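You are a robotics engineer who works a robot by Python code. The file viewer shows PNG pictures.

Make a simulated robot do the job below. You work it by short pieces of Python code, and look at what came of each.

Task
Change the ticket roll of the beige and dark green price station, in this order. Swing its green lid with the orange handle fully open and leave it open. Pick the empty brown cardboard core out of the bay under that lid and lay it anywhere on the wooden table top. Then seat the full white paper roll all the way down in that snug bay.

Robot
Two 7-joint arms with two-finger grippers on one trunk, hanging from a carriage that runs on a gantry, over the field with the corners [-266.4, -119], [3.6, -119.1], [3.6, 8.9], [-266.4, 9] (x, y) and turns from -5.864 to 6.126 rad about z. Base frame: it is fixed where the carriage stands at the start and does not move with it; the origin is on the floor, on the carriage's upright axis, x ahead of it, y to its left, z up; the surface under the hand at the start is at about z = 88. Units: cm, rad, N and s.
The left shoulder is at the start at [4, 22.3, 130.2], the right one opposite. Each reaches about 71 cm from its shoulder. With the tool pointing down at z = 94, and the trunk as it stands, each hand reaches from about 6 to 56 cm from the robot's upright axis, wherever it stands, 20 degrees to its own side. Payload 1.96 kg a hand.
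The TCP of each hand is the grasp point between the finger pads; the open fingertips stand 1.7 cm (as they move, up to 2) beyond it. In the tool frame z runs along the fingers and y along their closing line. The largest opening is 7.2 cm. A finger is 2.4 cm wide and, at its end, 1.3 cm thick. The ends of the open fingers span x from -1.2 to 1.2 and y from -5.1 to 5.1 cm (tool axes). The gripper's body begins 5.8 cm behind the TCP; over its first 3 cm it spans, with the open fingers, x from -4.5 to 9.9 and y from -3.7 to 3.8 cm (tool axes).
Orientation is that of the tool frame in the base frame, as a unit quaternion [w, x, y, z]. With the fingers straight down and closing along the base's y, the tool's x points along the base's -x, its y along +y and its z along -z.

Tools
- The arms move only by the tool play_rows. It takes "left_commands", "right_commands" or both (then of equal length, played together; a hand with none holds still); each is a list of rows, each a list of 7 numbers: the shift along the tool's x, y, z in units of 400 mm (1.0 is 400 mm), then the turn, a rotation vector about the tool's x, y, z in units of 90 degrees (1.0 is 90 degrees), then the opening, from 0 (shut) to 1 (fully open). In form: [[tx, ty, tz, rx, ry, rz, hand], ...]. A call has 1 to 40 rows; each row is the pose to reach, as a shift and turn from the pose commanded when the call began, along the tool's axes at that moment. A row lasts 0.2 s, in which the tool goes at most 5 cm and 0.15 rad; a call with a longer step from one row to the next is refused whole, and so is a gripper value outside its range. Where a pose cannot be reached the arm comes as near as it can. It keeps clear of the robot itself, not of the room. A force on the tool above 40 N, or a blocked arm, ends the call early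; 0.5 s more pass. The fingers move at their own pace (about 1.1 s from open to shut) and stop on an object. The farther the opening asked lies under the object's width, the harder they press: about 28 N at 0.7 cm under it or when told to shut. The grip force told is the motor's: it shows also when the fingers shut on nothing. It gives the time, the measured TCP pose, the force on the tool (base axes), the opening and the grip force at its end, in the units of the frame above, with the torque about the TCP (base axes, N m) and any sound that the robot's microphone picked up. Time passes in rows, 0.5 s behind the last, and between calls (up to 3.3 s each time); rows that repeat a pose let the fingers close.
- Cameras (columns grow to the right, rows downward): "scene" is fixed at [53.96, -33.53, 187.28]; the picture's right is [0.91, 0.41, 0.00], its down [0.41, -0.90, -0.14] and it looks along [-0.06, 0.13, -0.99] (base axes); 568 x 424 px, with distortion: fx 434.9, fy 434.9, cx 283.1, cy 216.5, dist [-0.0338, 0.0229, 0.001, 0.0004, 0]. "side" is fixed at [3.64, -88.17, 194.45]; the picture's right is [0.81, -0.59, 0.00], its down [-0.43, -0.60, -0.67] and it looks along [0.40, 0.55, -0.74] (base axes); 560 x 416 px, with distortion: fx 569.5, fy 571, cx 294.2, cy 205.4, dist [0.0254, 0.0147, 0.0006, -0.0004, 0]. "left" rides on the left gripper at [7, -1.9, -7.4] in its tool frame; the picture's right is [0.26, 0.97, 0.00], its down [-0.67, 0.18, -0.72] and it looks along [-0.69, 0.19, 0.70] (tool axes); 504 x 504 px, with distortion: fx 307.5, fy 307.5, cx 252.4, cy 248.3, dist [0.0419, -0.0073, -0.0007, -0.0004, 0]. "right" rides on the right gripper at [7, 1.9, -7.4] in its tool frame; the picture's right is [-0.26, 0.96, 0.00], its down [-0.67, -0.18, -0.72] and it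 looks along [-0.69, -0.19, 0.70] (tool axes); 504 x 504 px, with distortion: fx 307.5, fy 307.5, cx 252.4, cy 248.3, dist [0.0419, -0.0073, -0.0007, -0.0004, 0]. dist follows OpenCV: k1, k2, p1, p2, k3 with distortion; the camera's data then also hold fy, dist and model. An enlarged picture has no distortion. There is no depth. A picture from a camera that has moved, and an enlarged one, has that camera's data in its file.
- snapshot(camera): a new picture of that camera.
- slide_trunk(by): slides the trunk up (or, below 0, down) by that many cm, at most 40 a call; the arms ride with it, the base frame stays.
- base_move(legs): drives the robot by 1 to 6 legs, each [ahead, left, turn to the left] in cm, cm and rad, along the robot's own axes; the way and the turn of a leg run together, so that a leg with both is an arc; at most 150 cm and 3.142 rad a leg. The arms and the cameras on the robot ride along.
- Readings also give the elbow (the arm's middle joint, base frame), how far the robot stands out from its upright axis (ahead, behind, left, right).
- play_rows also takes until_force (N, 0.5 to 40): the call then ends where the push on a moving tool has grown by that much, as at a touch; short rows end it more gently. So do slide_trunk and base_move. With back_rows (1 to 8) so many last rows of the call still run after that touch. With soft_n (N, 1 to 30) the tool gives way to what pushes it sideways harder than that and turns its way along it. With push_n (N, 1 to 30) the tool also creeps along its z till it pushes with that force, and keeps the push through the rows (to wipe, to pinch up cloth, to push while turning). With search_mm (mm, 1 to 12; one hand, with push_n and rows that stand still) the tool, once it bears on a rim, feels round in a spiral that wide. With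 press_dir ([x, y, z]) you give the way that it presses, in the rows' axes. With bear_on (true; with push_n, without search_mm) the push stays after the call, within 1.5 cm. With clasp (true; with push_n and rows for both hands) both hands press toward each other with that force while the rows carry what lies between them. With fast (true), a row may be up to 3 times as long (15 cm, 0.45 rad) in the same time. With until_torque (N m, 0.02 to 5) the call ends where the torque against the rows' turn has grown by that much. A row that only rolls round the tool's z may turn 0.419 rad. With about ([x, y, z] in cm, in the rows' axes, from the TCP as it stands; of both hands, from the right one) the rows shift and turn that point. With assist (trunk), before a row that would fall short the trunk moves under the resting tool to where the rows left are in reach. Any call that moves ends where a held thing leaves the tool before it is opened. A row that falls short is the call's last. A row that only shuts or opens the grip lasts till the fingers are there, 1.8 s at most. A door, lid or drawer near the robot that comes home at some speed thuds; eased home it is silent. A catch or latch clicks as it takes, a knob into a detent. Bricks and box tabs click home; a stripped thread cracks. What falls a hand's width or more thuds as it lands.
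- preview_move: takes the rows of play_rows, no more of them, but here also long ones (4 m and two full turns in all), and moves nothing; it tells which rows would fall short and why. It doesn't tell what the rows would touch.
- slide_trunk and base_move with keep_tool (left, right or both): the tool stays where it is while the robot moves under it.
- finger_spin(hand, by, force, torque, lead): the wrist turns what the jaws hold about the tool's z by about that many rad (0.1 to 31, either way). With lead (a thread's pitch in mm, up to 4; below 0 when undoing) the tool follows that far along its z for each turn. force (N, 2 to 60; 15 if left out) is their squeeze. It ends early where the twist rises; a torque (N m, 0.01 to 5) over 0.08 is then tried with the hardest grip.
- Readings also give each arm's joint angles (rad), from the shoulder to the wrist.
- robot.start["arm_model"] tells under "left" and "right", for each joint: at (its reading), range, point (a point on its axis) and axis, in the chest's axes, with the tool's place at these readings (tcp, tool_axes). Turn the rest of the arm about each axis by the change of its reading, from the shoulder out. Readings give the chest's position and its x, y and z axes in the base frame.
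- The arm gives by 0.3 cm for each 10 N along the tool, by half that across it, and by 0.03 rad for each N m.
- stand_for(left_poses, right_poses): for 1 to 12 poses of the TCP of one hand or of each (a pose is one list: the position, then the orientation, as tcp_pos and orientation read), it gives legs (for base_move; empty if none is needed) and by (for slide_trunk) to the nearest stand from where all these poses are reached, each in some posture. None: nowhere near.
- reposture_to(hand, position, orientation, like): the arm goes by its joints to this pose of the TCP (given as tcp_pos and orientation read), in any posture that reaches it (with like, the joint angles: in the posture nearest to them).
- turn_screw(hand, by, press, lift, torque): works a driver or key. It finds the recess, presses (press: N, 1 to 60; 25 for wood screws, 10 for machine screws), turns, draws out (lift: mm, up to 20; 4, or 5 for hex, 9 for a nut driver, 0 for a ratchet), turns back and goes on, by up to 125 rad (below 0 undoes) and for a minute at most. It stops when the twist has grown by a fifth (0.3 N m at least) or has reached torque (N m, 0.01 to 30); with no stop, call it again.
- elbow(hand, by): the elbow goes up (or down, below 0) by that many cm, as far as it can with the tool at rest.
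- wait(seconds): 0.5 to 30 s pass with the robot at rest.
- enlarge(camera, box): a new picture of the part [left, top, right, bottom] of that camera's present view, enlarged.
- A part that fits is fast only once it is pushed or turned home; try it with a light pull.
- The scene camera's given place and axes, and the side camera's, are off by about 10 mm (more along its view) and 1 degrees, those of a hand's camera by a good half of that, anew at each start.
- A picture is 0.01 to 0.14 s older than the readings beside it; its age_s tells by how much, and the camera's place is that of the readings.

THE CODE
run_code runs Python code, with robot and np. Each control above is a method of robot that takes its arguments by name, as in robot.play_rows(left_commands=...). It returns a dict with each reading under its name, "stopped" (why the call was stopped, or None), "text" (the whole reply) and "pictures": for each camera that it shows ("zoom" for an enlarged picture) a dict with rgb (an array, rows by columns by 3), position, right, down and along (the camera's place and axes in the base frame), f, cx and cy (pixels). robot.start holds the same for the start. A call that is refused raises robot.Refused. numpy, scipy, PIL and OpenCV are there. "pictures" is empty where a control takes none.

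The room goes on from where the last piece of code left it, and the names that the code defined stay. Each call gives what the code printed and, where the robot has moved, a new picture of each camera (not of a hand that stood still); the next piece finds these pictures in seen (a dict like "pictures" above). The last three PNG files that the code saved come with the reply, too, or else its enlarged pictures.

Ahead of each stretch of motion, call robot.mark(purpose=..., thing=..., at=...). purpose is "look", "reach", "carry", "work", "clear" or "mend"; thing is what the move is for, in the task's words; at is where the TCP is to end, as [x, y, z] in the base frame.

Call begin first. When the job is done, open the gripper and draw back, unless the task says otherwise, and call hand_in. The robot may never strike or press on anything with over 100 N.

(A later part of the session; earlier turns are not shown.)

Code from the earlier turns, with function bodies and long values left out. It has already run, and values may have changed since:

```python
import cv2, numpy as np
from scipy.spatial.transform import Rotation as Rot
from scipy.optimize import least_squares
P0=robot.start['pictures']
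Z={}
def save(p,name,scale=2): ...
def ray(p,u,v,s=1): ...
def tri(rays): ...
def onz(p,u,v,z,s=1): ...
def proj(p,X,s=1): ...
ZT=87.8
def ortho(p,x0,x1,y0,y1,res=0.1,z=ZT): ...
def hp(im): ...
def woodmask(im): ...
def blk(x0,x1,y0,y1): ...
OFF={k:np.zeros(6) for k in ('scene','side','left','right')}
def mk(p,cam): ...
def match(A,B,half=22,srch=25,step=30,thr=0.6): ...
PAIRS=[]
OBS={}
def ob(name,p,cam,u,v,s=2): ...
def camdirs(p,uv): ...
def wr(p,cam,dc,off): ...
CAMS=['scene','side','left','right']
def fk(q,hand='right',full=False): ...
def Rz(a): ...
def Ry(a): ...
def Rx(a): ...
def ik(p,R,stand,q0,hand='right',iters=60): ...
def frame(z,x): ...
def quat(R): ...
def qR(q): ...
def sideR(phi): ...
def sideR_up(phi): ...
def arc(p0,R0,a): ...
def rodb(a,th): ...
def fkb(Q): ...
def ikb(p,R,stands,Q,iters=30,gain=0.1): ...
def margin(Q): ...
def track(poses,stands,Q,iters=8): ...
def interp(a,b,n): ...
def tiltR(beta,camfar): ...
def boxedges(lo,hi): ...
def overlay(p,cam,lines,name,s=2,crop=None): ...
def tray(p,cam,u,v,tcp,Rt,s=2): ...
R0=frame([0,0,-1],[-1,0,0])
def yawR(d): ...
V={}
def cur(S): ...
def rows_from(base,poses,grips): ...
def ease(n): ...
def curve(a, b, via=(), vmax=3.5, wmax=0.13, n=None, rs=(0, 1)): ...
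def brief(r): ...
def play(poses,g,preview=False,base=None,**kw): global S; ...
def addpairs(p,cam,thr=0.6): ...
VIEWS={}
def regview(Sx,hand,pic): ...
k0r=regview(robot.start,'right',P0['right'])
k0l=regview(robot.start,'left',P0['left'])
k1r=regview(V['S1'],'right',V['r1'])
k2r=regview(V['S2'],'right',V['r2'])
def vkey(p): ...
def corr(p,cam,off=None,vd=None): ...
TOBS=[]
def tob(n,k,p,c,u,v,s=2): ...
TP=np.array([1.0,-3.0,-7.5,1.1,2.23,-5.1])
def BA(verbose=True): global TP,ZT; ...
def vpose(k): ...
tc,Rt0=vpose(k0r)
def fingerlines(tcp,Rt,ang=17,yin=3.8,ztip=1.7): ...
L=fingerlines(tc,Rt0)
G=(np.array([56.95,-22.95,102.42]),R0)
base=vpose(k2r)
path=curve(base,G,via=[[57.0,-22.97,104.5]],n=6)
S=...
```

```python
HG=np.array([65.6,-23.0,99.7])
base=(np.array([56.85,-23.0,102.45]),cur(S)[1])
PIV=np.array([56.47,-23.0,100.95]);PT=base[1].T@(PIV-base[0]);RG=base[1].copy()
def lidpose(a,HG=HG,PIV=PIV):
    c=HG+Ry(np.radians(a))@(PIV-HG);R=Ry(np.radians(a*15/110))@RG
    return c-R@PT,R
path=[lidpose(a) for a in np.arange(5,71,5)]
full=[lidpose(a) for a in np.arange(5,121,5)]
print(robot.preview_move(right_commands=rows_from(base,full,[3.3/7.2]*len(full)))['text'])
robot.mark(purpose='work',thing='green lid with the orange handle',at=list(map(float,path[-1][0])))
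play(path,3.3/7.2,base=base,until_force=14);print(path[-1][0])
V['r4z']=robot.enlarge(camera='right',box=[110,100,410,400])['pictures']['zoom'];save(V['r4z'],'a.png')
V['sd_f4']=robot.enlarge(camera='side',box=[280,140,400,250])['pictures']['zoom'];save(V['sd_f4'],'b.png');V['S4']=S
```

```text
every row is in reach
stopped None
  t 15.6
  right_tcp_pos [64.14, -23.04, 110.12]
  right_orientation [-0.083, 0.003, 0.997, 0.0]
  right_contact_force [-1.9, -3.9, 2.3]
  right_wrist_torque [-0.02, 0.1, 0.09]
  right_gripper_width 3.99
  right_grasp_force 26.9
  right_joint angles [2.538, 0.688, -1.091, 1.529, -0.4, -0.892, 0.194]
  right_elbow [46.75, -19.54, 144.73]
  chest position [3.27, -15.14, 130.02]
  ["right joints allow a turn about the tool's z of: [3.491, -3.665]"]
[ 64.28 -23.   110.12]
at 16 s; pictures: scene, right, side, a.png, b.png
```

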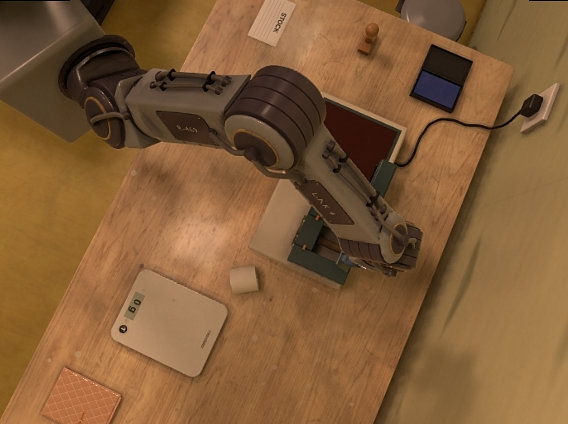

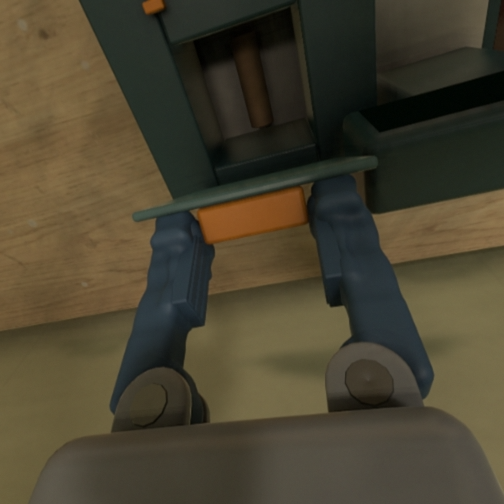

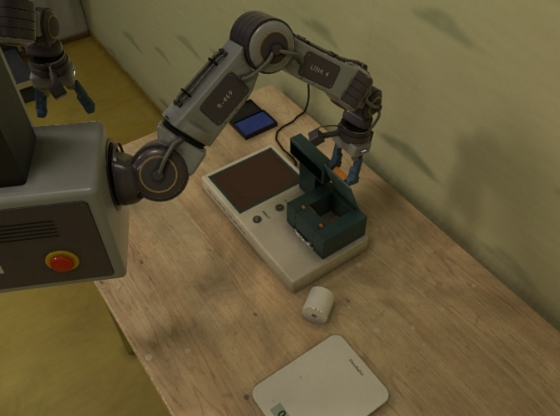

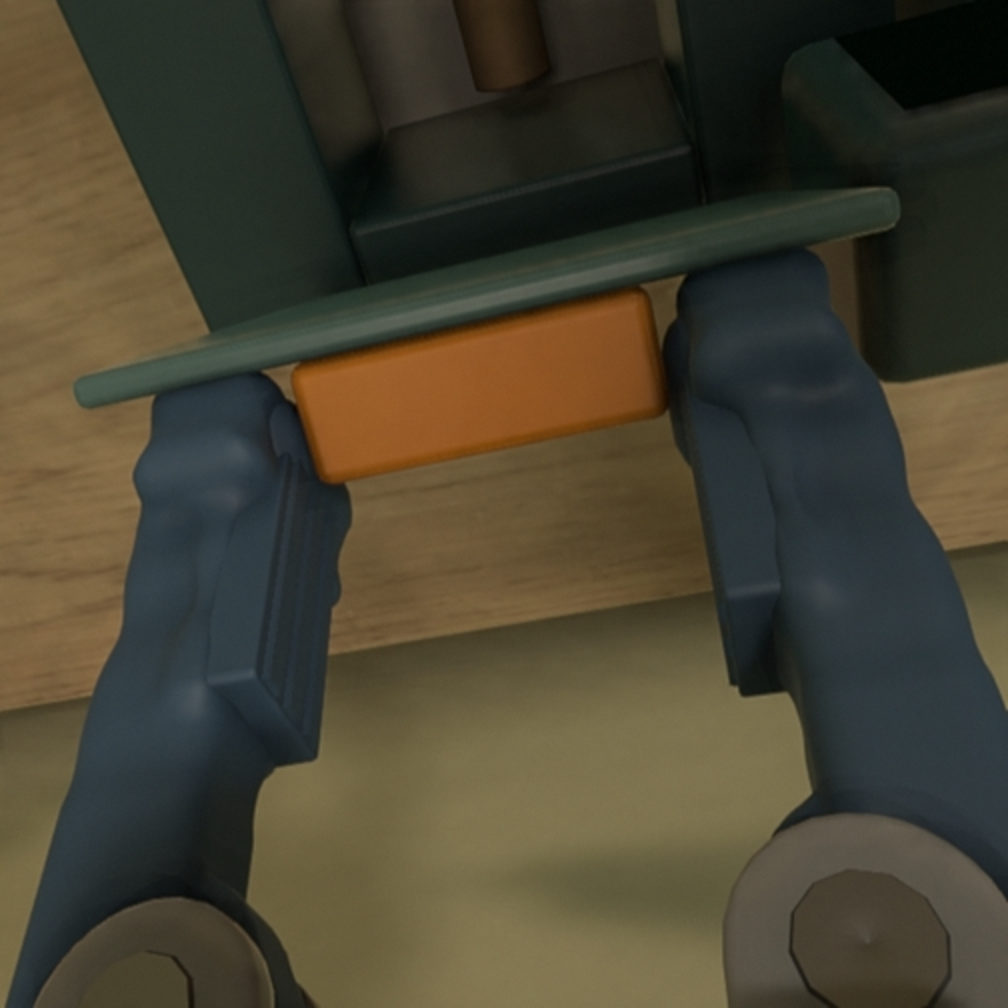

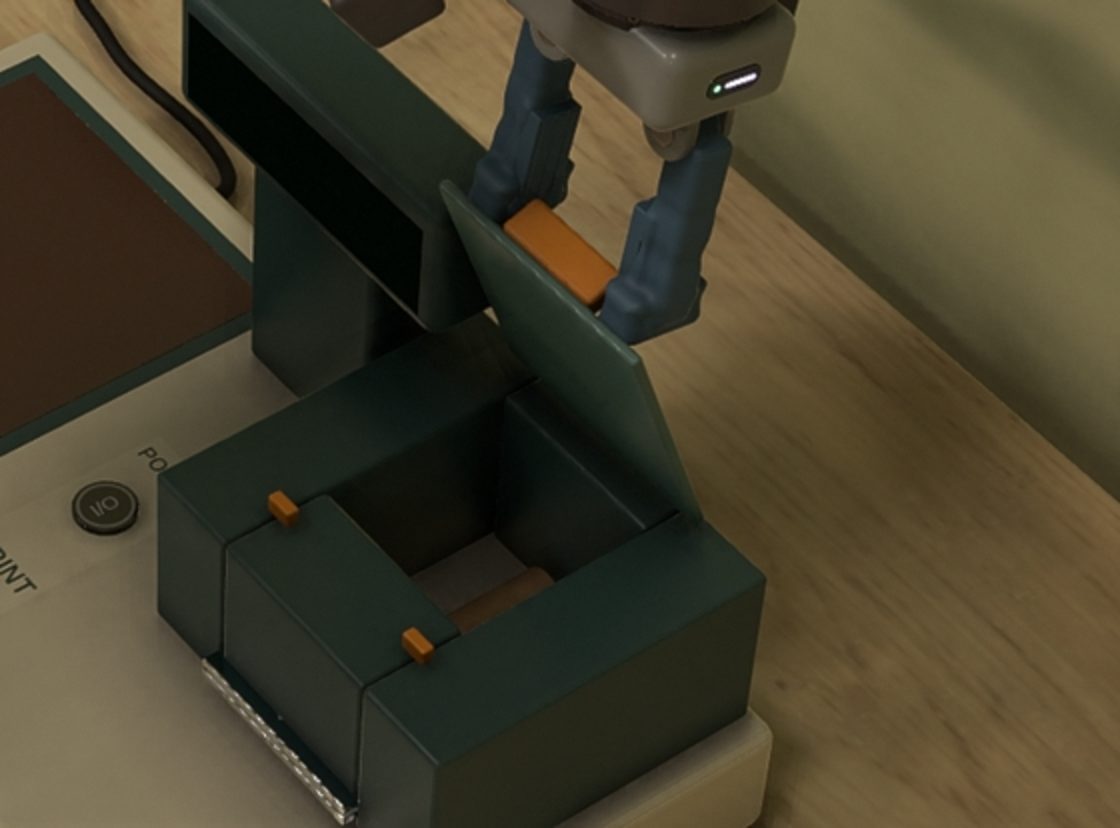

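```python
V['r4']=seen['right'];V['r4bay']=robot.enlarge(camera='right',box=[130,0,350,220])['pictures']['zoom'];save(V['r4bay'],'c.png')
V['sd_bay4']=robot.enlarge(camera='side',box=[280,178,374,248])['pictures']['zoom']
base=lidpose(70)
angs=np.arange(74,123,4)
path=[(lidpose(a)[0]+[0,-0.1*min(1,(a-70)/30),0],lidpose(a)[1]) for a in angs]
robot.mark(purpose='work',thing='green lid with the orange handle',at=list(map(float,lidpose(108)[0])))
play(path,3.3/7.2,base=base,until_force=4)
for a,p in zip(angs,path):print(a,p[0])
V['r5z']=robot.enlarge(camera='right',box=[110,0,410,300])['pictures']['zoom'];save(V['r5z'],'a.png')
V['sd_f5']=robot.enlarge(camera='side',box=[280,135,410,250])['pictures']['zoom'];save(V['sd_f5'],'b.png');V['S5']=S
```

```text
stopped stopped in row 8 (right hand): the force on the tool changed by as much as was asked; the commanded pose now lies on the row's line, as far along as the tool got
  t 18.1
  right_tcp_pos [68.18, -23.0, 110.07]
  right_orientation [-0.112, 0.001, 0.994, -0.001]
  right_contact_force [2.3, -3.3, 1.0]
  right_wrist_torque [0.01, -0.11, -0.02]
  right_gripper_width 3.99
  right_grasp_force 27.7
  right_joint angles [2.463, 0.862, -0.963, 1.183, -0.374, -1.126, 0.23]
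  right_elbow [49.09, -21.18, 140.83]
  chest position [3.32, -15.13, 130.01]
  ["right joints allow a turn about the tool's z of: [4.189, -4.014]", "stopped in row 8 (right hand): the force on the tool changed by as much as was asked; the commanded pose now lies on the row's line, as far along as the tool got"]
74 [ 64.92 -23.01 110.23]
78 [ 65.57 -23.03 110.29]
82 [ 66.23 -23.04 110.31]
86 [ 66.89 -23.05 110.29]
90 [ 67.54 -23.07 110.21]
94 [ 68.19 -23.08 110.1 ]
98 [ 68.82 -23.09 109.94]
102 [ 69.45 -23.1  109.74]
106 [ 70.06 -23.1  109.49]
110 [ 70.65 -23.1  109.2 ]
114 [ 71.22 -23.1  108.88]
118 [ 71.77 -23.1  108.51]
122 [ 72.29 -23.1  108.11]
at 18 s; pictures: scene, right, side, c.png, a.png, b.png
```

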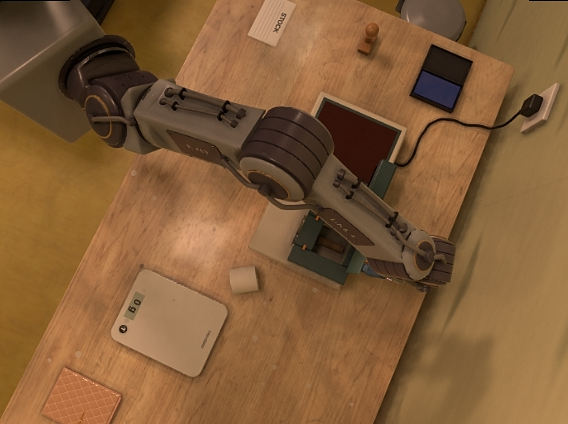

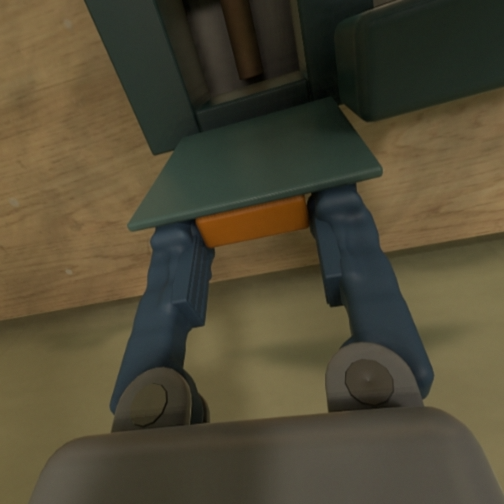

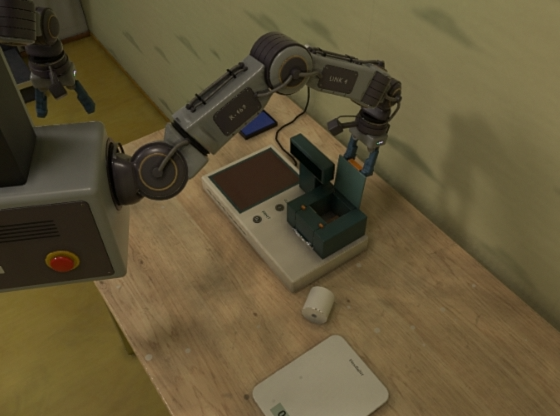

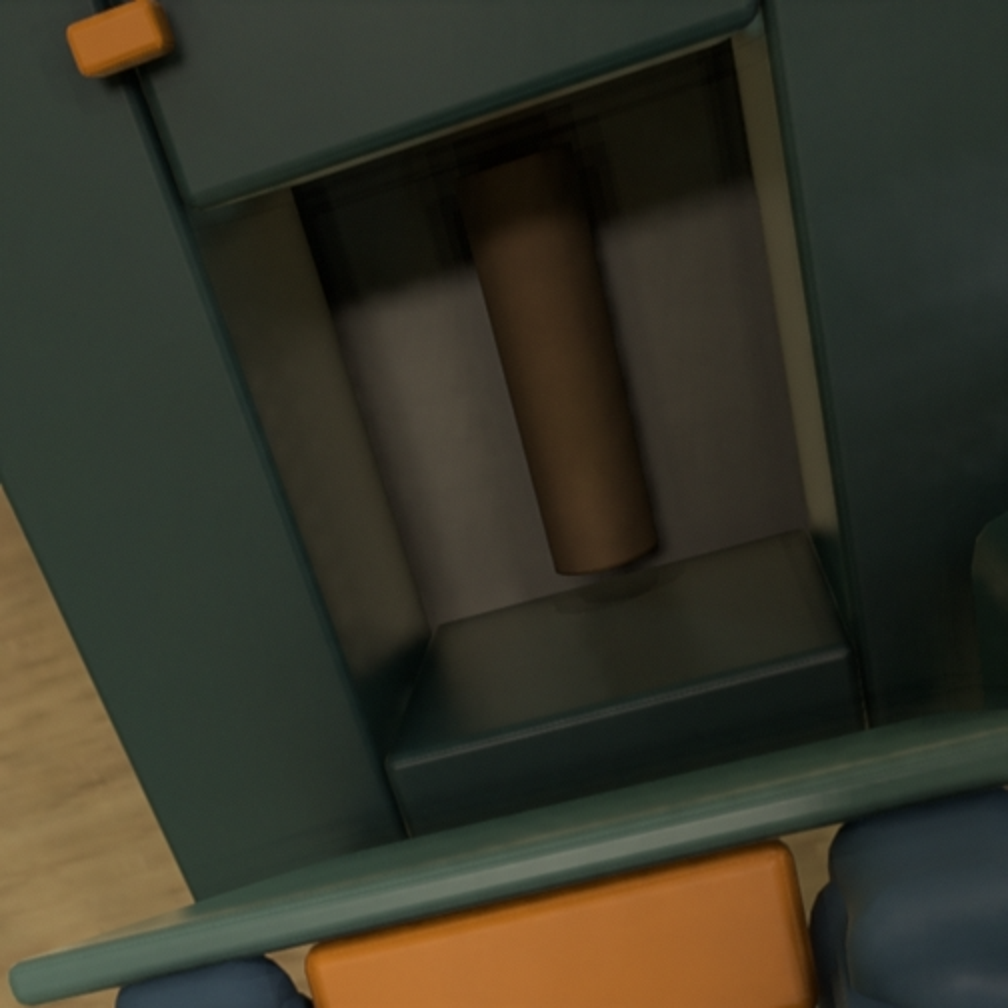

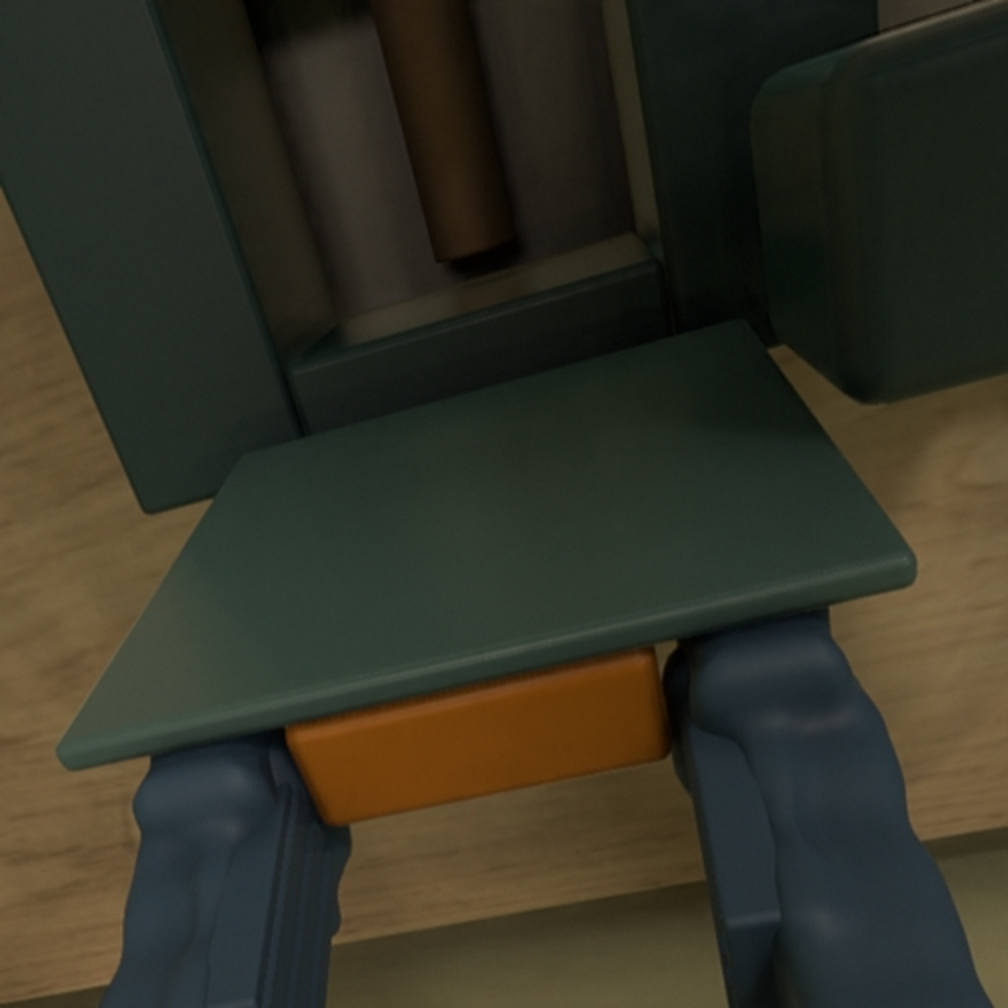

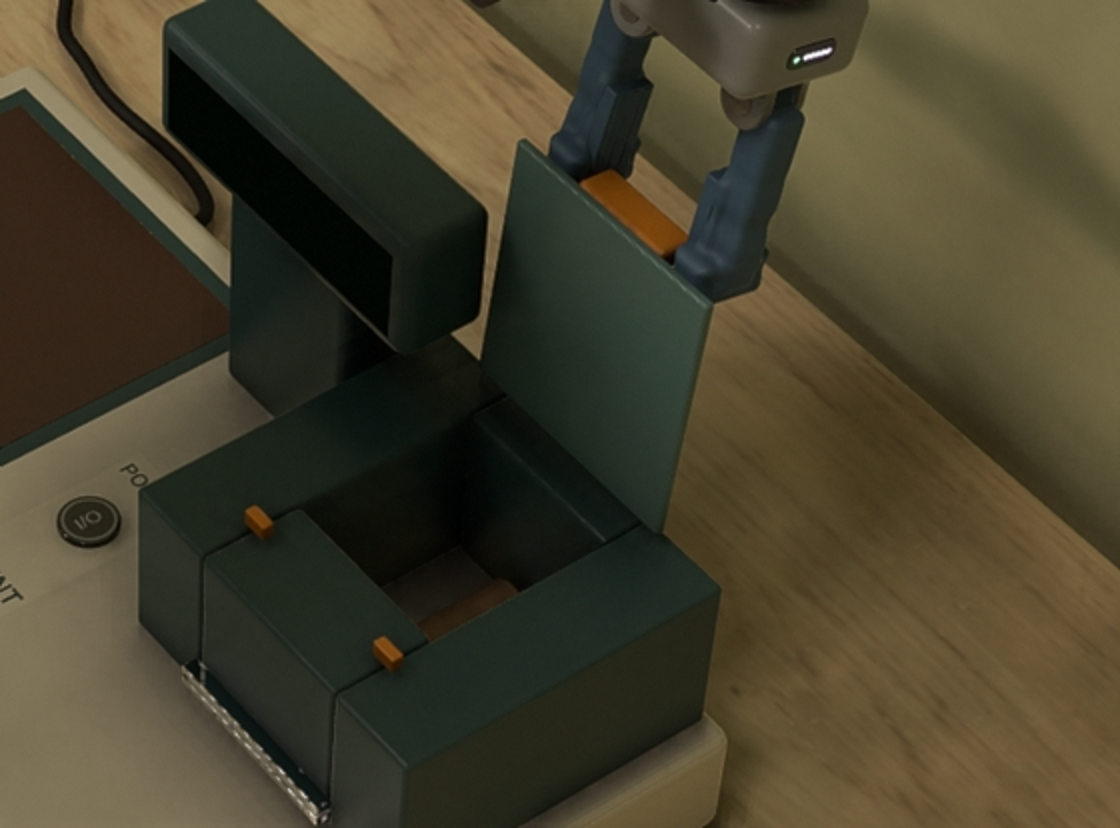

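```python
V['r5']=seen['right']
k3r=regview(V['S3'],'right',V['r3z']);k4r=regview(V['S4'],'right',V['r4z']);k5r=regview(V['S5'],'right',V['r5z'])
tob('led',k3r,V['sd_f3'],'side',665,245);tob('led',k4r,V['sd_f4'],'side',717,89);tob('led',k5r,V['sd_f5'],'side',795,61)
ob('smFR',V['r3z'],'right',131,196);ob('smFL',V['r3z'],'right',744,33);ob('lidFL',V['r3z'],'right',872,238);ob('lidBR',V['r3z'],'right',382,771);ob('lidFR',V['r3z'],'right',139,398)
V['sc5']=robot.enlarge(camera='scene',box=[285,215,379,285])['pictures']['zoom'];save(V['sc5'],'a.png')
V['sd5']=robot.enlarge(camera='side',box=[290,155,384,225])['pictures']['zoom'];save(V['sd5'],'b.png')
addpairs(V['r4'],'right');addpairs(V['r5'],'right')
ob('bayFR',V['r4bay'],'right',192,210);ob('bayFR',V['sd_f4'],'side',461,634);ob('bayFL',V['r4bay'],'right',762,18);ob('bayFL',V['sd_f4'],'side',328,497)
ob('bayBR',V['r4bay'],'right',387,765);ob('bayBR',V['sd_f4'],'side',646,531);ob('bayBR',V['r5z'],'right',291,370)
ob('bayBL',V['r4bay'],'right',851,645);ob('bayBL',V['sd_f4'],'side',509,396);ob('bayBL',V['r5z'],'right',658,260)
ob('floorBL',V['r4bay'],'right',804,529);ob('floorBL',V['sd_f4'],'side',494,534);ob('floorBL',V['r5z'],'right',634,233)
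ob('floorBR',V['r4bay'],'right',433,630);ob('floorBR',V['r5z'],'right',338,322)
ob('l5TR',V['r5z'],'right',60,745);ob('l5TR',V['sd_f5'],'side',708,307);ob('l5TL',V['r5z'],'right',913,556);ob('l5TL',V['sd_f5'],'side',519,143)
ob('l5BR',V['r5z'],'right',243,457);ob('l5BR',V['sd_f5'],'side',659,533);ob('l5BL',V['r5z'],'right',745,320);ob('l5BL',V['sd_f5'],'side',483,362)
XX=BA()
for s in 'RL':
    d=XX['l5T'+s][0]-XX['l5B'+s][0];print(np.degrees(np.arctan2(d[2],-d[0])),np.linalg.norm(d))
```

```text
right 32 [-0.23  0.14 -0.03] [0.02 0.02 0.  ]
right 28 [-0.22 -0.07 -0.03] [0.01 0.05 0.  ]
cost 87.83324476046441 zt 88.09401241609352 0.20993220334455467 TP [ 0.65 -3.68 -7.16  0.81  2.55 -4.99] [0.02 0.08 0.08 0.02 0.01 0.02 0.09 0.18 0.01 0.01 0.04 0.05 0.05]
scene [-0.25  0.02 -0.44] [-0.34  0.39 -0.28] [0.14 0.1  0.27]
side [-0.43 -0.36 -0.29] [ 0.    0.17 -0.55] [0.18 0.17 0.28]
left [ 0.02 -0.31 -0.14] [-0.17 -0.33  0.09] [0.04 0.16 0.17]
right [-0.2  -0.49 -0.62] [ 0.19  0.27 -0.02] [0.03 0.16 0.17]
[ 21.5 -34.4 127.5] [ 0.06 -0.01  0.02] [0.02 0.02 0.1 ]
[ 24.   -4.8 131.9] [-0.05  0.07 -0.05] [ 0.04 -0.02 -0.04]
[ 43.8 -11.1 127.6] [-0.01 -0.02 -0.06] [ 0.04  0.06 -0.03]
[ 18.3   4.3 131.9] [ 0.02 -0.02  0.02] [-0.01 -0.03  0.01]
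[ 50.4 -21.2 114.2] [-0.02 -0.03  0.01] [-0.05 -0.07 -0.05]
[ 49.7 -21.1 109.9] [ 0.05  0.01 -0.04] [-0.02 -0.02  0.01]
[ 58.5 -21.  118.5] [-0.06 -0.04  0.06] [-0.08 -0.01 -0.  ]
[ 63.  -21.1 118.9] [0.01 0.04 0.04] [ 0.09  0.09 -0.03]
lidFL [ 56.11 -18.53  99.89] 0.05
lidFR [ 56.14 -27.39  99.85] 0.06
lidBR [ 65.57 -27.41  99.9 ] 0.05
lidBL [ 65.54 -18.51  99.87] 0.01
hL [ 56.4  -21.08 101.34] 0.01
hR [ 56.43 -24.94 101.39] 0.04
hsFR [ 53.76 -29.88  99.4 ] 0.04
smFR [ 53.77 -26.35  99.36] 0.04
smFL [ 53.72 -19.59  99.46] 0.04
smBR [ 66.07 -26.33  99.37] 0.02
smBL [ 66.03 -19.55  99.39] 0.01
tabL [ 55.73 -19.7  100.16] 0.0
tabR [ 55.74 -26.29 100.21] 0.01
power [ 54.81 -11.58  93.3 ] 0.02
print [ 48.33 -11.6   93.27] 0.02
hsFL [ 53.72 -16.11  99.45] 0.03
dFR [ 62.4  -18.29 107.03] 0.04
winFR [46.   -7.64 93.04] 0.07
bayFR [ 57.4  -26.27  99.3 ] 0.0
bayFL [ 57.44 -19.59  99.24] 0.06
bayBR [ 64.38 -26.27  99.31] 0.03
bayBL [ 64.3  -19.65  99.51] 0.08
floorBL [ 64.29 -19.62  93.16] 0.02
floorBR [ 64.32 -26.36  93.18] 0.05
l5TR [ 66.25 -27.37 109.55] 0.04
l5TL [ 66.32 -18.46 109.38] 0.0
l5BR [ 65.46 -27.4  100.14] 0.04
l5BL [ 65.45 -18.54 100.35] 0.07
94.75702433941912 9.440758769169376
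95.45092422495762 9.066704949862338
at 18 s; pictures: a.png, b.png
```

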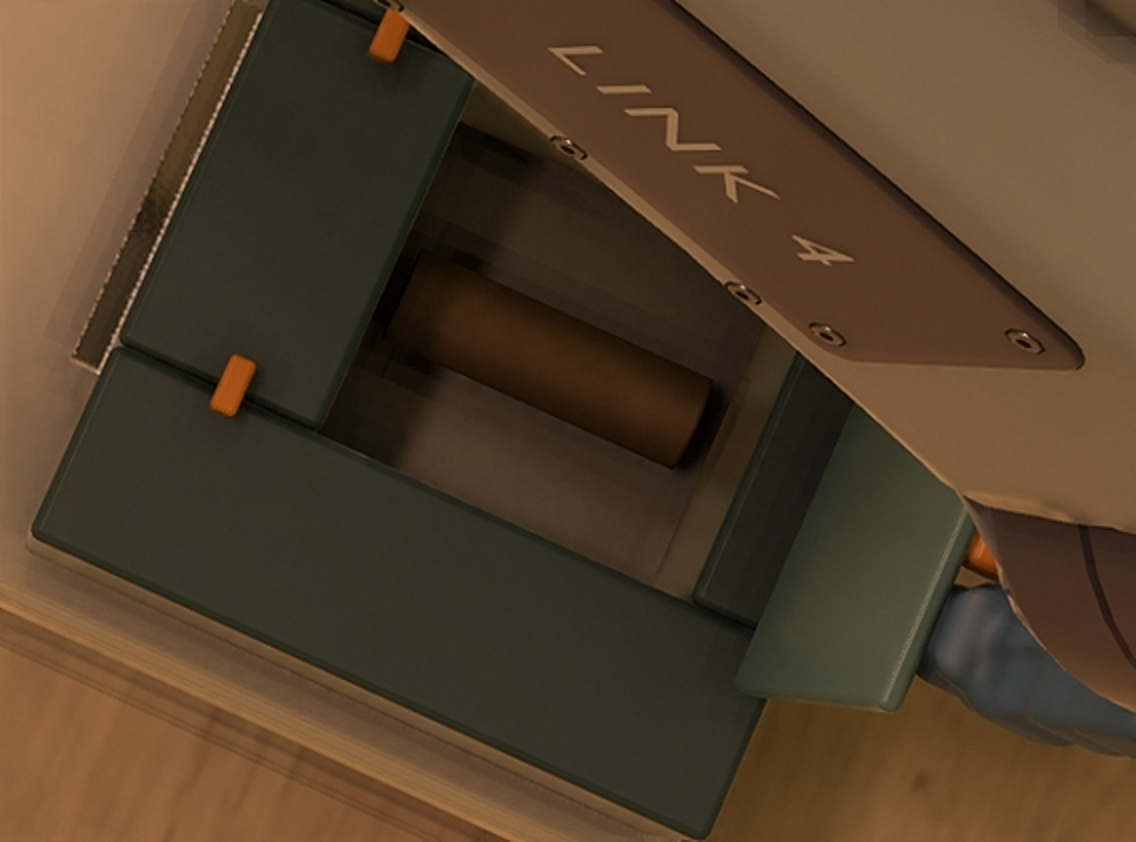

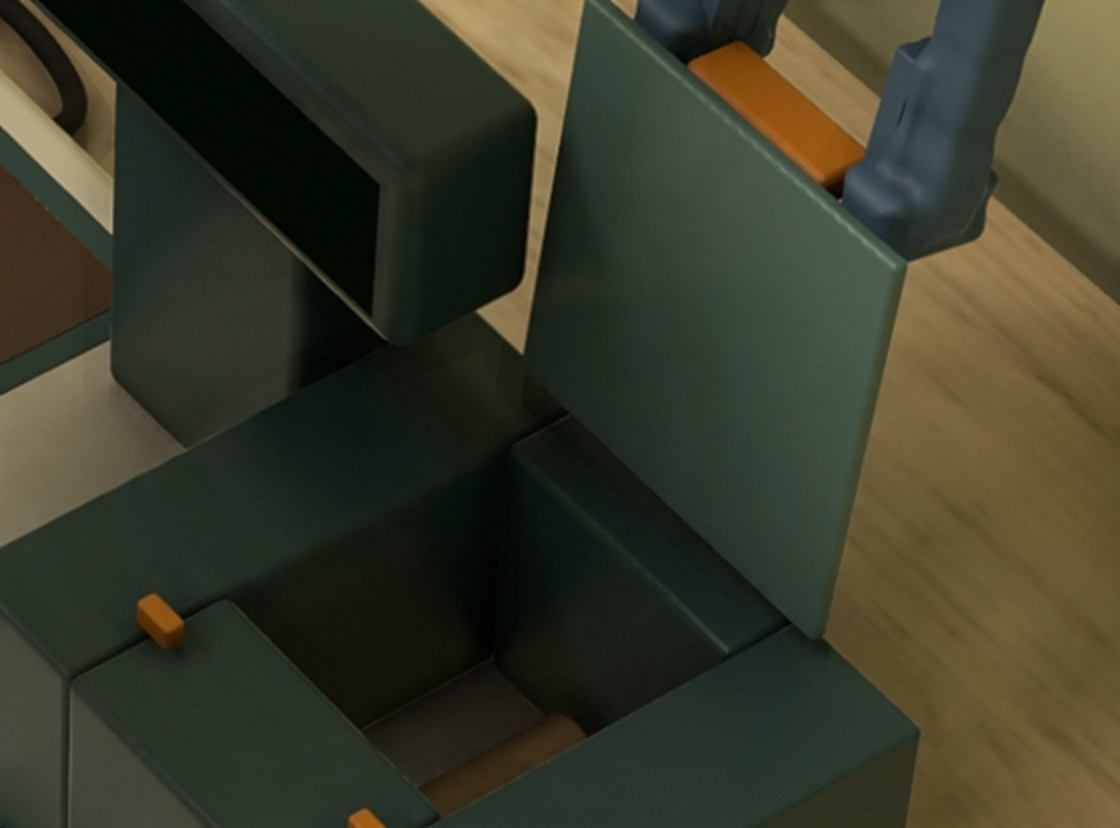

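```python
base=vpose(k5r)
HG=np.array([65.65,-23,99.75]);pv5=base[0]+base[1]@PT
def lid2(da,k=0.7):
    c=HG+Ry(np.radians(da))@(pv5-HG);R=Ry(np.radians(da*k))@base[1];return c-R@PT,R
path=[lid2(a) for a in np.arange(1.5,20,1.5)]
print(robot.preview_move(right_commands=rows_from(base,path,[3.3/7.2]*len(path)))['text'])
robot.mark(purpose='work',thing='green lid with the orange handle',at=list(map(float,path[-1][0])))
play(path,3.3/7.2,base=base,until_force=8)
for a,p in zip(np.arange(1.5,20,1.5),path):print(a,p[0])
V['r6z']=robot.enlarge(camera='right',box=[110,0,410,300])['pictures']['zoom'];save(V['r6z'],'a.png')
V['sd_f6']=robot.enlarge(camera='side',box=[280,135,410,250])['pictures']['zoom'];save(V['sd_f6'],'b.png');V['S6']=S
```

```text
right hand would fall short: row 13 (row 13: the arm is stretched; short by 0.4 cm and 0.017 rad; no clear posture reaches the last pose from here; it does with the tool turned by [0.332, -0.367, -0.175] rad about the base axes; with assist the robot looks for a place from which the rows are in reach)
stopped stopped in row 9 (right hand): the force on the tool changed by as much as was asked; the commanded pose now lies on the row's line, as far along as the tool got
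  t 20.5
  right_tcp_pos [69.87, -23.05, 109.53]
  right_orientation [-0.184, 0.001, 0.983, 0.0]
  right_contact_force [0.5, -2.4, 0.0]
  right_wrist_torque [-0.26, 0.03, 0.08]
  right_gripper_width 3.99
  right_grasp_force 27.8
  right_joint angles [2.231, 1.065, -0.656, 0.763, -0.311, -1.475, 0.227]
  right_elbow [50.86, -22.67, 135.34]
  chest position [3.29, -15.12, 130.01]
  ["right joints allow a turn about the tool's z of: [3.84, -3.665]", "stopped in row 9 (right hand): the force on the tool changed by as much as was asked; the commanded pose now lies on the row's line, as far along as the tool got"]
1.5 [ 68.45 -22.96 110.05]
3.0 [ 68.71 -22.96 109.97]
4.5 [ 68.97 -22.96 109.9 ]
6.0 [ 69.22 -22.96 109.81]
7.5 [ 69.47 -22.96 109.72]
9.0 [ 69.72 -22.96 109.63]
10.5 [ 69.97 -22.96 109.52]
12.0 [ 70.21 -22.96 109.41]
13.5 [ 70.46 -22.96 109.3 ]
15.0 [ 70.7  -22.96 109.18]
16.5 [ 70.93 -22.96 109.05]
18.0 [ 71.16 -22.96 108.92]
19.5 [ 71.39 -22.96 108.78]
at 20 s; pictures: scene, right, side, a.png, b.png
```

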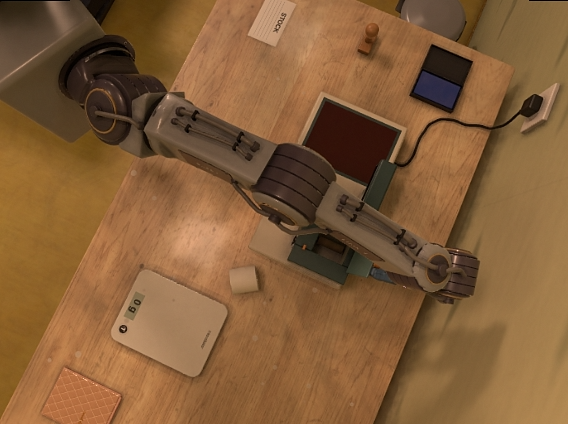

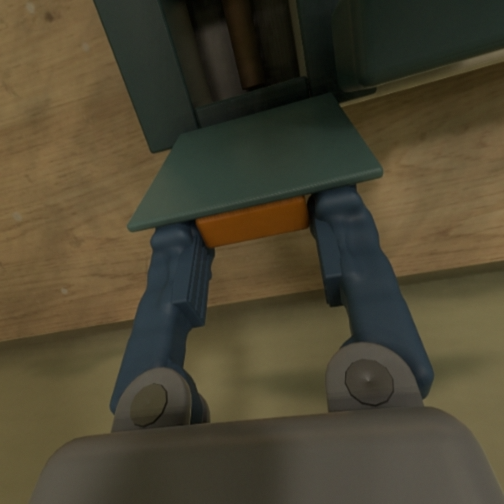

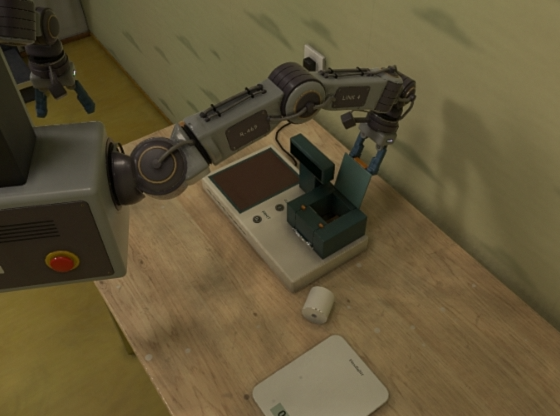

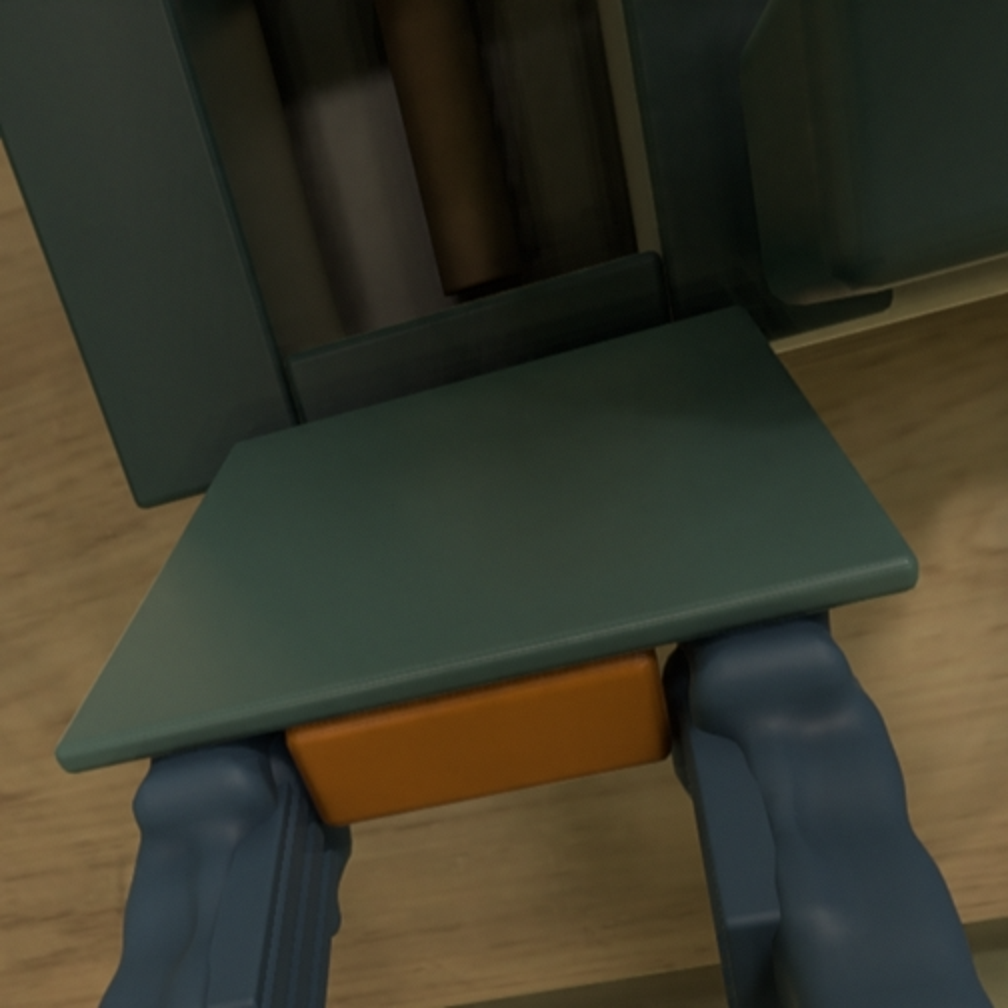

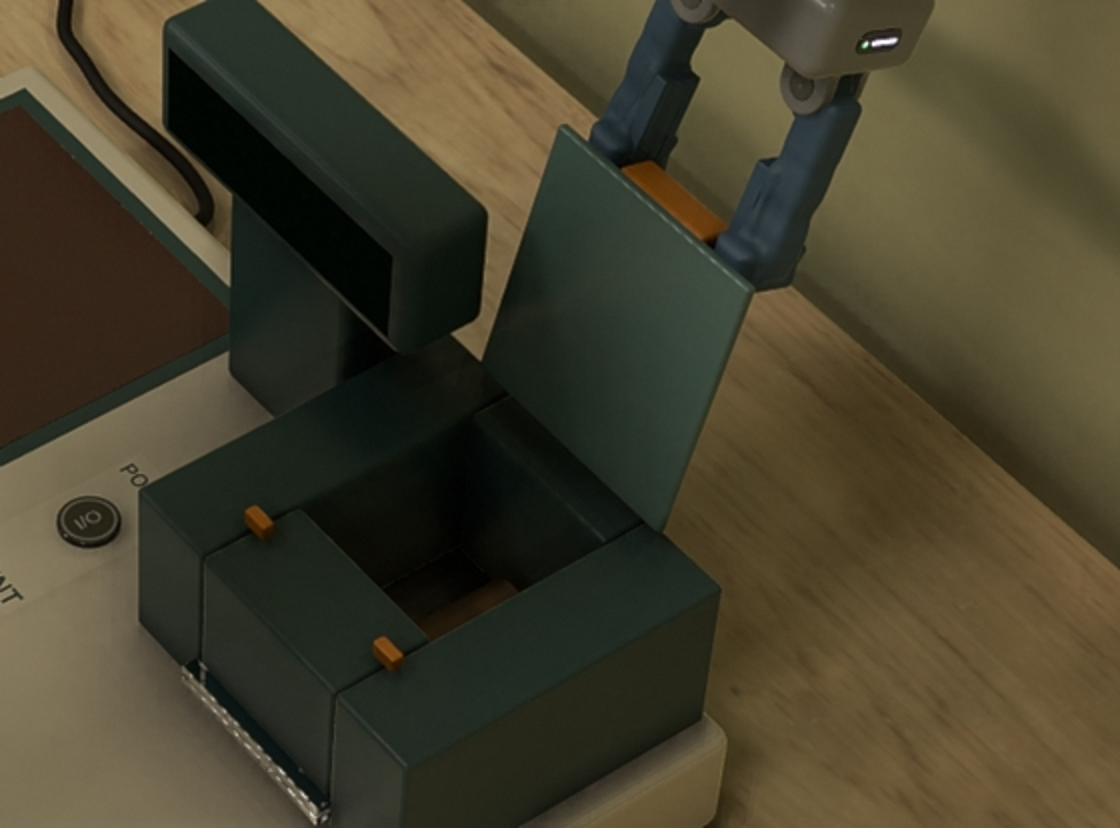

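```python
k6r=regview(V['S6'],'right',V['r6z']);tob('led',k6r,V['sd_f6'],'side',864,45)
base=vpose(k6r);pv5=base[0]+base[1]@PT
path=[lid2(a,1.0) for a in (0.8,1.6,1.6,1.6)]
robot.mark(purpose='work',thing='green lid with the orange handle',at=list(map(float,path[-1][0])))
play(path,3.3/7.2,base=base,until_force=14);print(path[-1][0])
V['sd_f7']=robot.enlarge(camera='side',box=[280,135,410,250])['pictures']['zoom'];save(V['sd_f7'],'b.png');V['S7']=S
```

```text
stopped None
  t 21.5
  right_tcp_pos [70.05, -23.14, 109.54]
  right_orientation [-0.202, 0.002, 0.979, 0.001]
  right_contact_force [-7.7, 0.4, 6.5]
  right_wrist_torque [-0.08, 0.01, -0.04]
  right_gripper_width 3.99
  right_grasp_force 27.2
  right_joint angles [2.136, 1.101, -0.546, 0.66, -0.278, -1.562, 0.206]
  right_elbow [50.96, -22.87, 133.82]
  chest position [3.23, -14.96, 130.31]
  ["right joints allow a turn about the tool's z of: [3.665, -3.665]"]
[ 70.14 -23.05 109.41]
at 21 s; pictures: scene, side, b.png
```

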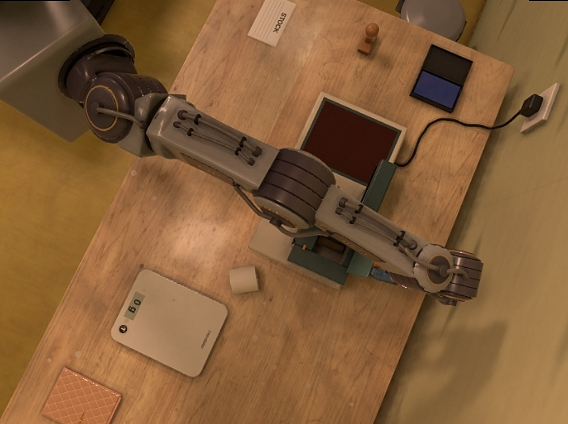

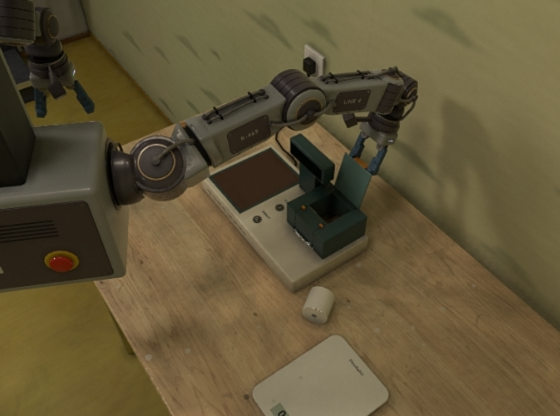

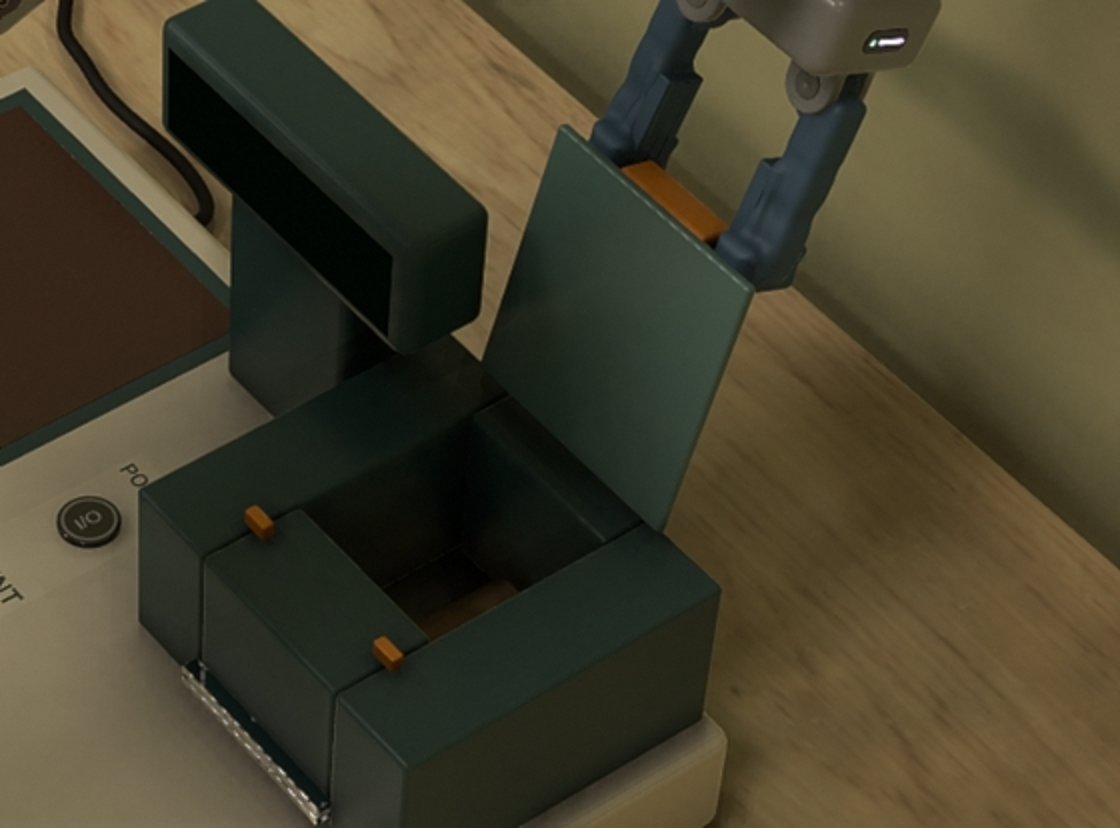

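```python
ob('bayFR',V['sc5'],'scene',321,430);ob('bayBR',V['sc5'],'scene',695,601);ob('bayFL',V['sc5'],'scene',476,77)
ob('l6TR',V['r6z'],'right',58,748);ob('l6TR',V['sd_f6'],'side',750,290);ob('l6TL',V['r6z'],'right',915,559);ob('l6TL',V['sd_f6'],'side',562,127)
ob('l6BR',V['r6z'],'right',234,444);ob('l6BR',V['sd_f6'],'side',659,530);ob('l6BL',V['r6z'],'right',741,306)
XX=BA(False)
for k in ('bayFR','bayFL','bayBR','bayBL','floorBL','floorBR','l6TR','l6TL','l6BR'):print(k,XX[k])
d=XX['l6TR'][0]-XX['l6BR'][0];print('lid angle',np.degrees(np.arctan2(d[2],-d[0])),ZT)
tc,Rt=vpose(k3r)
print('outer profile of the +y finger at opening 3.99')
for uv,xx in [((828,270),1.1),((860,360),1.1),((905,450),0.7),((912,500),0.7),((950,570),0.7),((975,650),0.7),((1005,730),0.7)]:
    o,d=tray(V['r3z'],'right',*uv,tc,Rt);print(o+d*(xx-o[0])/d[0])
for uv,xx in [((402,297),0.7),((415,340),0.7),((433,375),0.7),((430,395),0.7),((417,385),0.9),((112,410),0.7),((122,365),0.7),((135,320),0.7),((147,275),0.7)]:
    o,d=tray(V['r5'],'right',*uv,*vpose(k5r),1);print(o+d*(xx-o[0])/d[0])
# core
for p,c,uvs in [(V['sc5'],'scene',[(420,257),(386,335),(713,380),(673,468)]),(V['r4bay'],'right',[(462,180),(572,148),(556,570),(660,550)])]:
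    print([onz(corr(p,c),*uv,94.0,2) for uv in uvs])
# roll
for uv in [(191,146),(343,122),(368,272),(212,294)]: print(onz(corr(Z['sc_roll'],'scene'),*uv,ZT+2.85))
print('hole',tri([ray(corr(Z['sd_roll'],'side'),525,541,2),ray(corr(Z['r0'],'right'),128,225,2)]))
```

```text
bayFR (array([ 57.39, -26.28,  99.34]), array([0.01, 0.02, 0.03]))
bayFL (array([ 57.4 , -19.64,  99.33]), array([0.08, 0.05, 0.05]))
bayBR (array([ 64.34, -26.28,  99.37]), array([0.02, 0.02, 0.04, 0.03]))
bayBL (array([ 64.28, -19.66,  99.56]), array([0.06, 0.08, 0.01]))
floorBL (array([ 64.26, -19.63,  93.22]), array([0.02, 0.  , 0.02]))
floorBR (array([ 64.3 , -26.37,  93.23]), array([0.05, 0.05]))
l6TR (array([ 67.88, -27.37, 109.36]), array([0.03, 0.03]))
l6TL (array([ 67.9 , -18.55, 109.31]), array([0.02, 0.02]))
l6BR (array([ 65.45, -27.41, 100.35]), array([0., 0.]))
lid angle 105.08428584764381 88.14929154558088
outer profile of the +y finger at opening 3.99
[1.1  3.97 1.65]
[1.1  3.92 0.17]
[ 0.7   4.09 -0.7 ]
[ 0.7   3.98 -1.3 ]
[ 0.7   4.04 -2.11]
[ 0.7   3.98 -2.89]
[ 0.7   3.96 -3.58]
[ 0.7   3.82 -3.08]
[ 0.7   3.72 -4.21]
[ 0.7   3.78 -4.99]
[ 0.7   3.58 -5.36]
[ 0.9   3.37 -5.22]
[ 0.7  -3.62 -5.03]
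[ 0.7  -3.74 -3.9 ]
[ 0.7  -3.76 -2.49]
[ 0.7  -3.83 -0.7 ]
[array([ 58.  , -22.25,  94.  ]), array([ 58.01, -23.79,  94.  ]), array([ 63.68, -22.08,  94.  ]), array([ 63.66, -23.83,  94.  ])]
[array([ 58.01, -23.72,  94.  ]), array([ 58.06, -22.07,  94.  ]), array([ 63.66, -23.83,  94.  ]), array([ 63.78, -22.06,  94.  ])]
[ 42.97 -36.87  91.  ]
[ 47.68 -33.75  91.  ]
[ 50.82 -38.3   91.  ]
[ 45.98 -41.38  91.  ]
hole (array([ 44.53, -39.1 ,  90.85]), [0.022429023334660986, 0.022429023334660327])
at 21 s; pictures: none, as the robot has not moved
```

```python
base=(np.array([70.12,-23.08,109.45]),cur(S)[1])
zt=base[1][:,2]
p1=(base[0]-zt*1.0+[0.05,0,0],Ry(np.radians(-2))@base[1]);p2=(base[0]-zt*2.2+[-0.15,0,0],Ry(np.radians(-5))@base[1])
PRE=(np.array([60.4,-22.97,102.3]),R0)
rest=curve(p2,PRE,via=[[70.5,-23.05,115],[59.5,-23,118],[60.3,-22.97,109]],vmax=2.6,rs=(0,0.6))
path=[base,p1,p2]+rest
n=len(rest);grips=[5.3/7.2]*3+list(np.interp(np.arange(n),[1,n-3],[5.3/7.2,2.5/7.2]))
for p,g in zip(path,grips):
    tips=[p[0]+p[1]@np.array([sx,0,2.0]) for sx in (1.2,-1.2)];bk=p[0]+p[1]@np.array([-4.5,0,-5.8])
    print(p[0],round(g*7.2,1),tips[0][[0,2]],tips[1][[0,2]],bk[[0,2]])
print(robot.preview_move(right_commands=rows_from(base,path,grips))['text'])
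```

```text
[ 70.12 -23.08 109.45] 5.3 [ 68.23 108.09] [ 70.43 107.14] [ 76.55 113.  ]
[ 70.57 -23.08 110.37] 5.3 [ 68.72 108.94] [ 70.96 108.07] [ 76.87 114.14]
[ 70.84 -23.09 111.47] 5.3 [ 69.07 109.95] [ 71.35 109.19] [ 76.94 115.56]
[ 70.36 -23.07 112.56] 5.3 [ 68.64 110.99] [ 70.94 110.3 ] [ 76.33 116.84]
[ 69.11 -23.06 113.61] 5.3 [ 67.46 111.97] [ 69.79 111.38] [ 74.9  118.13]
[ 67.28 -23.04 114.31] 4.9 [ 65.71 112.59] [ 68.06 112.11] [ 72.83 119.11]
[ 65.08 -23.02 114.36] 4.5 [ 63.61 112.55] [ 65.98 112.21] [ 70.36 119.46]
[ 62.95 -23.01 113.41] 4.1 [ 61.59 111.52] [ 63.98 111.32] [ 67.92 118.82]
[ 61.48 -22.99 111.54] 3.7 [ 60.23 109.57] [ 62.63 109.51] [ 66.11 117.23]
[ 60.73 -22.98 109.31] 3.3 [ 59.53 107.31] [ 61.93 107.31] [ 65.23 115.11]
[ 60.44 -22.98 107.12] 2.9 [ 59.24 105.12] [ 61.64 105.12] [ 64.94 112.92]
[ 60.36 -22.97 105.15] 2.5 [ 59.16 103.15] [ 61.56 103.15] [ 64.86 110.95]
[ 60.38 -22.97 103.51] 2.5 [ 59.18 101.51] [ 61.58 101.51] [ 64.88 109.31]
[ 60.4  -22.97 102.3 ] 2.5 [ 59.2 100.3] [ 61.6 100.3] [ 64.9 108.1]
every row is in reach
at 21 s; pictures: scene, side
```

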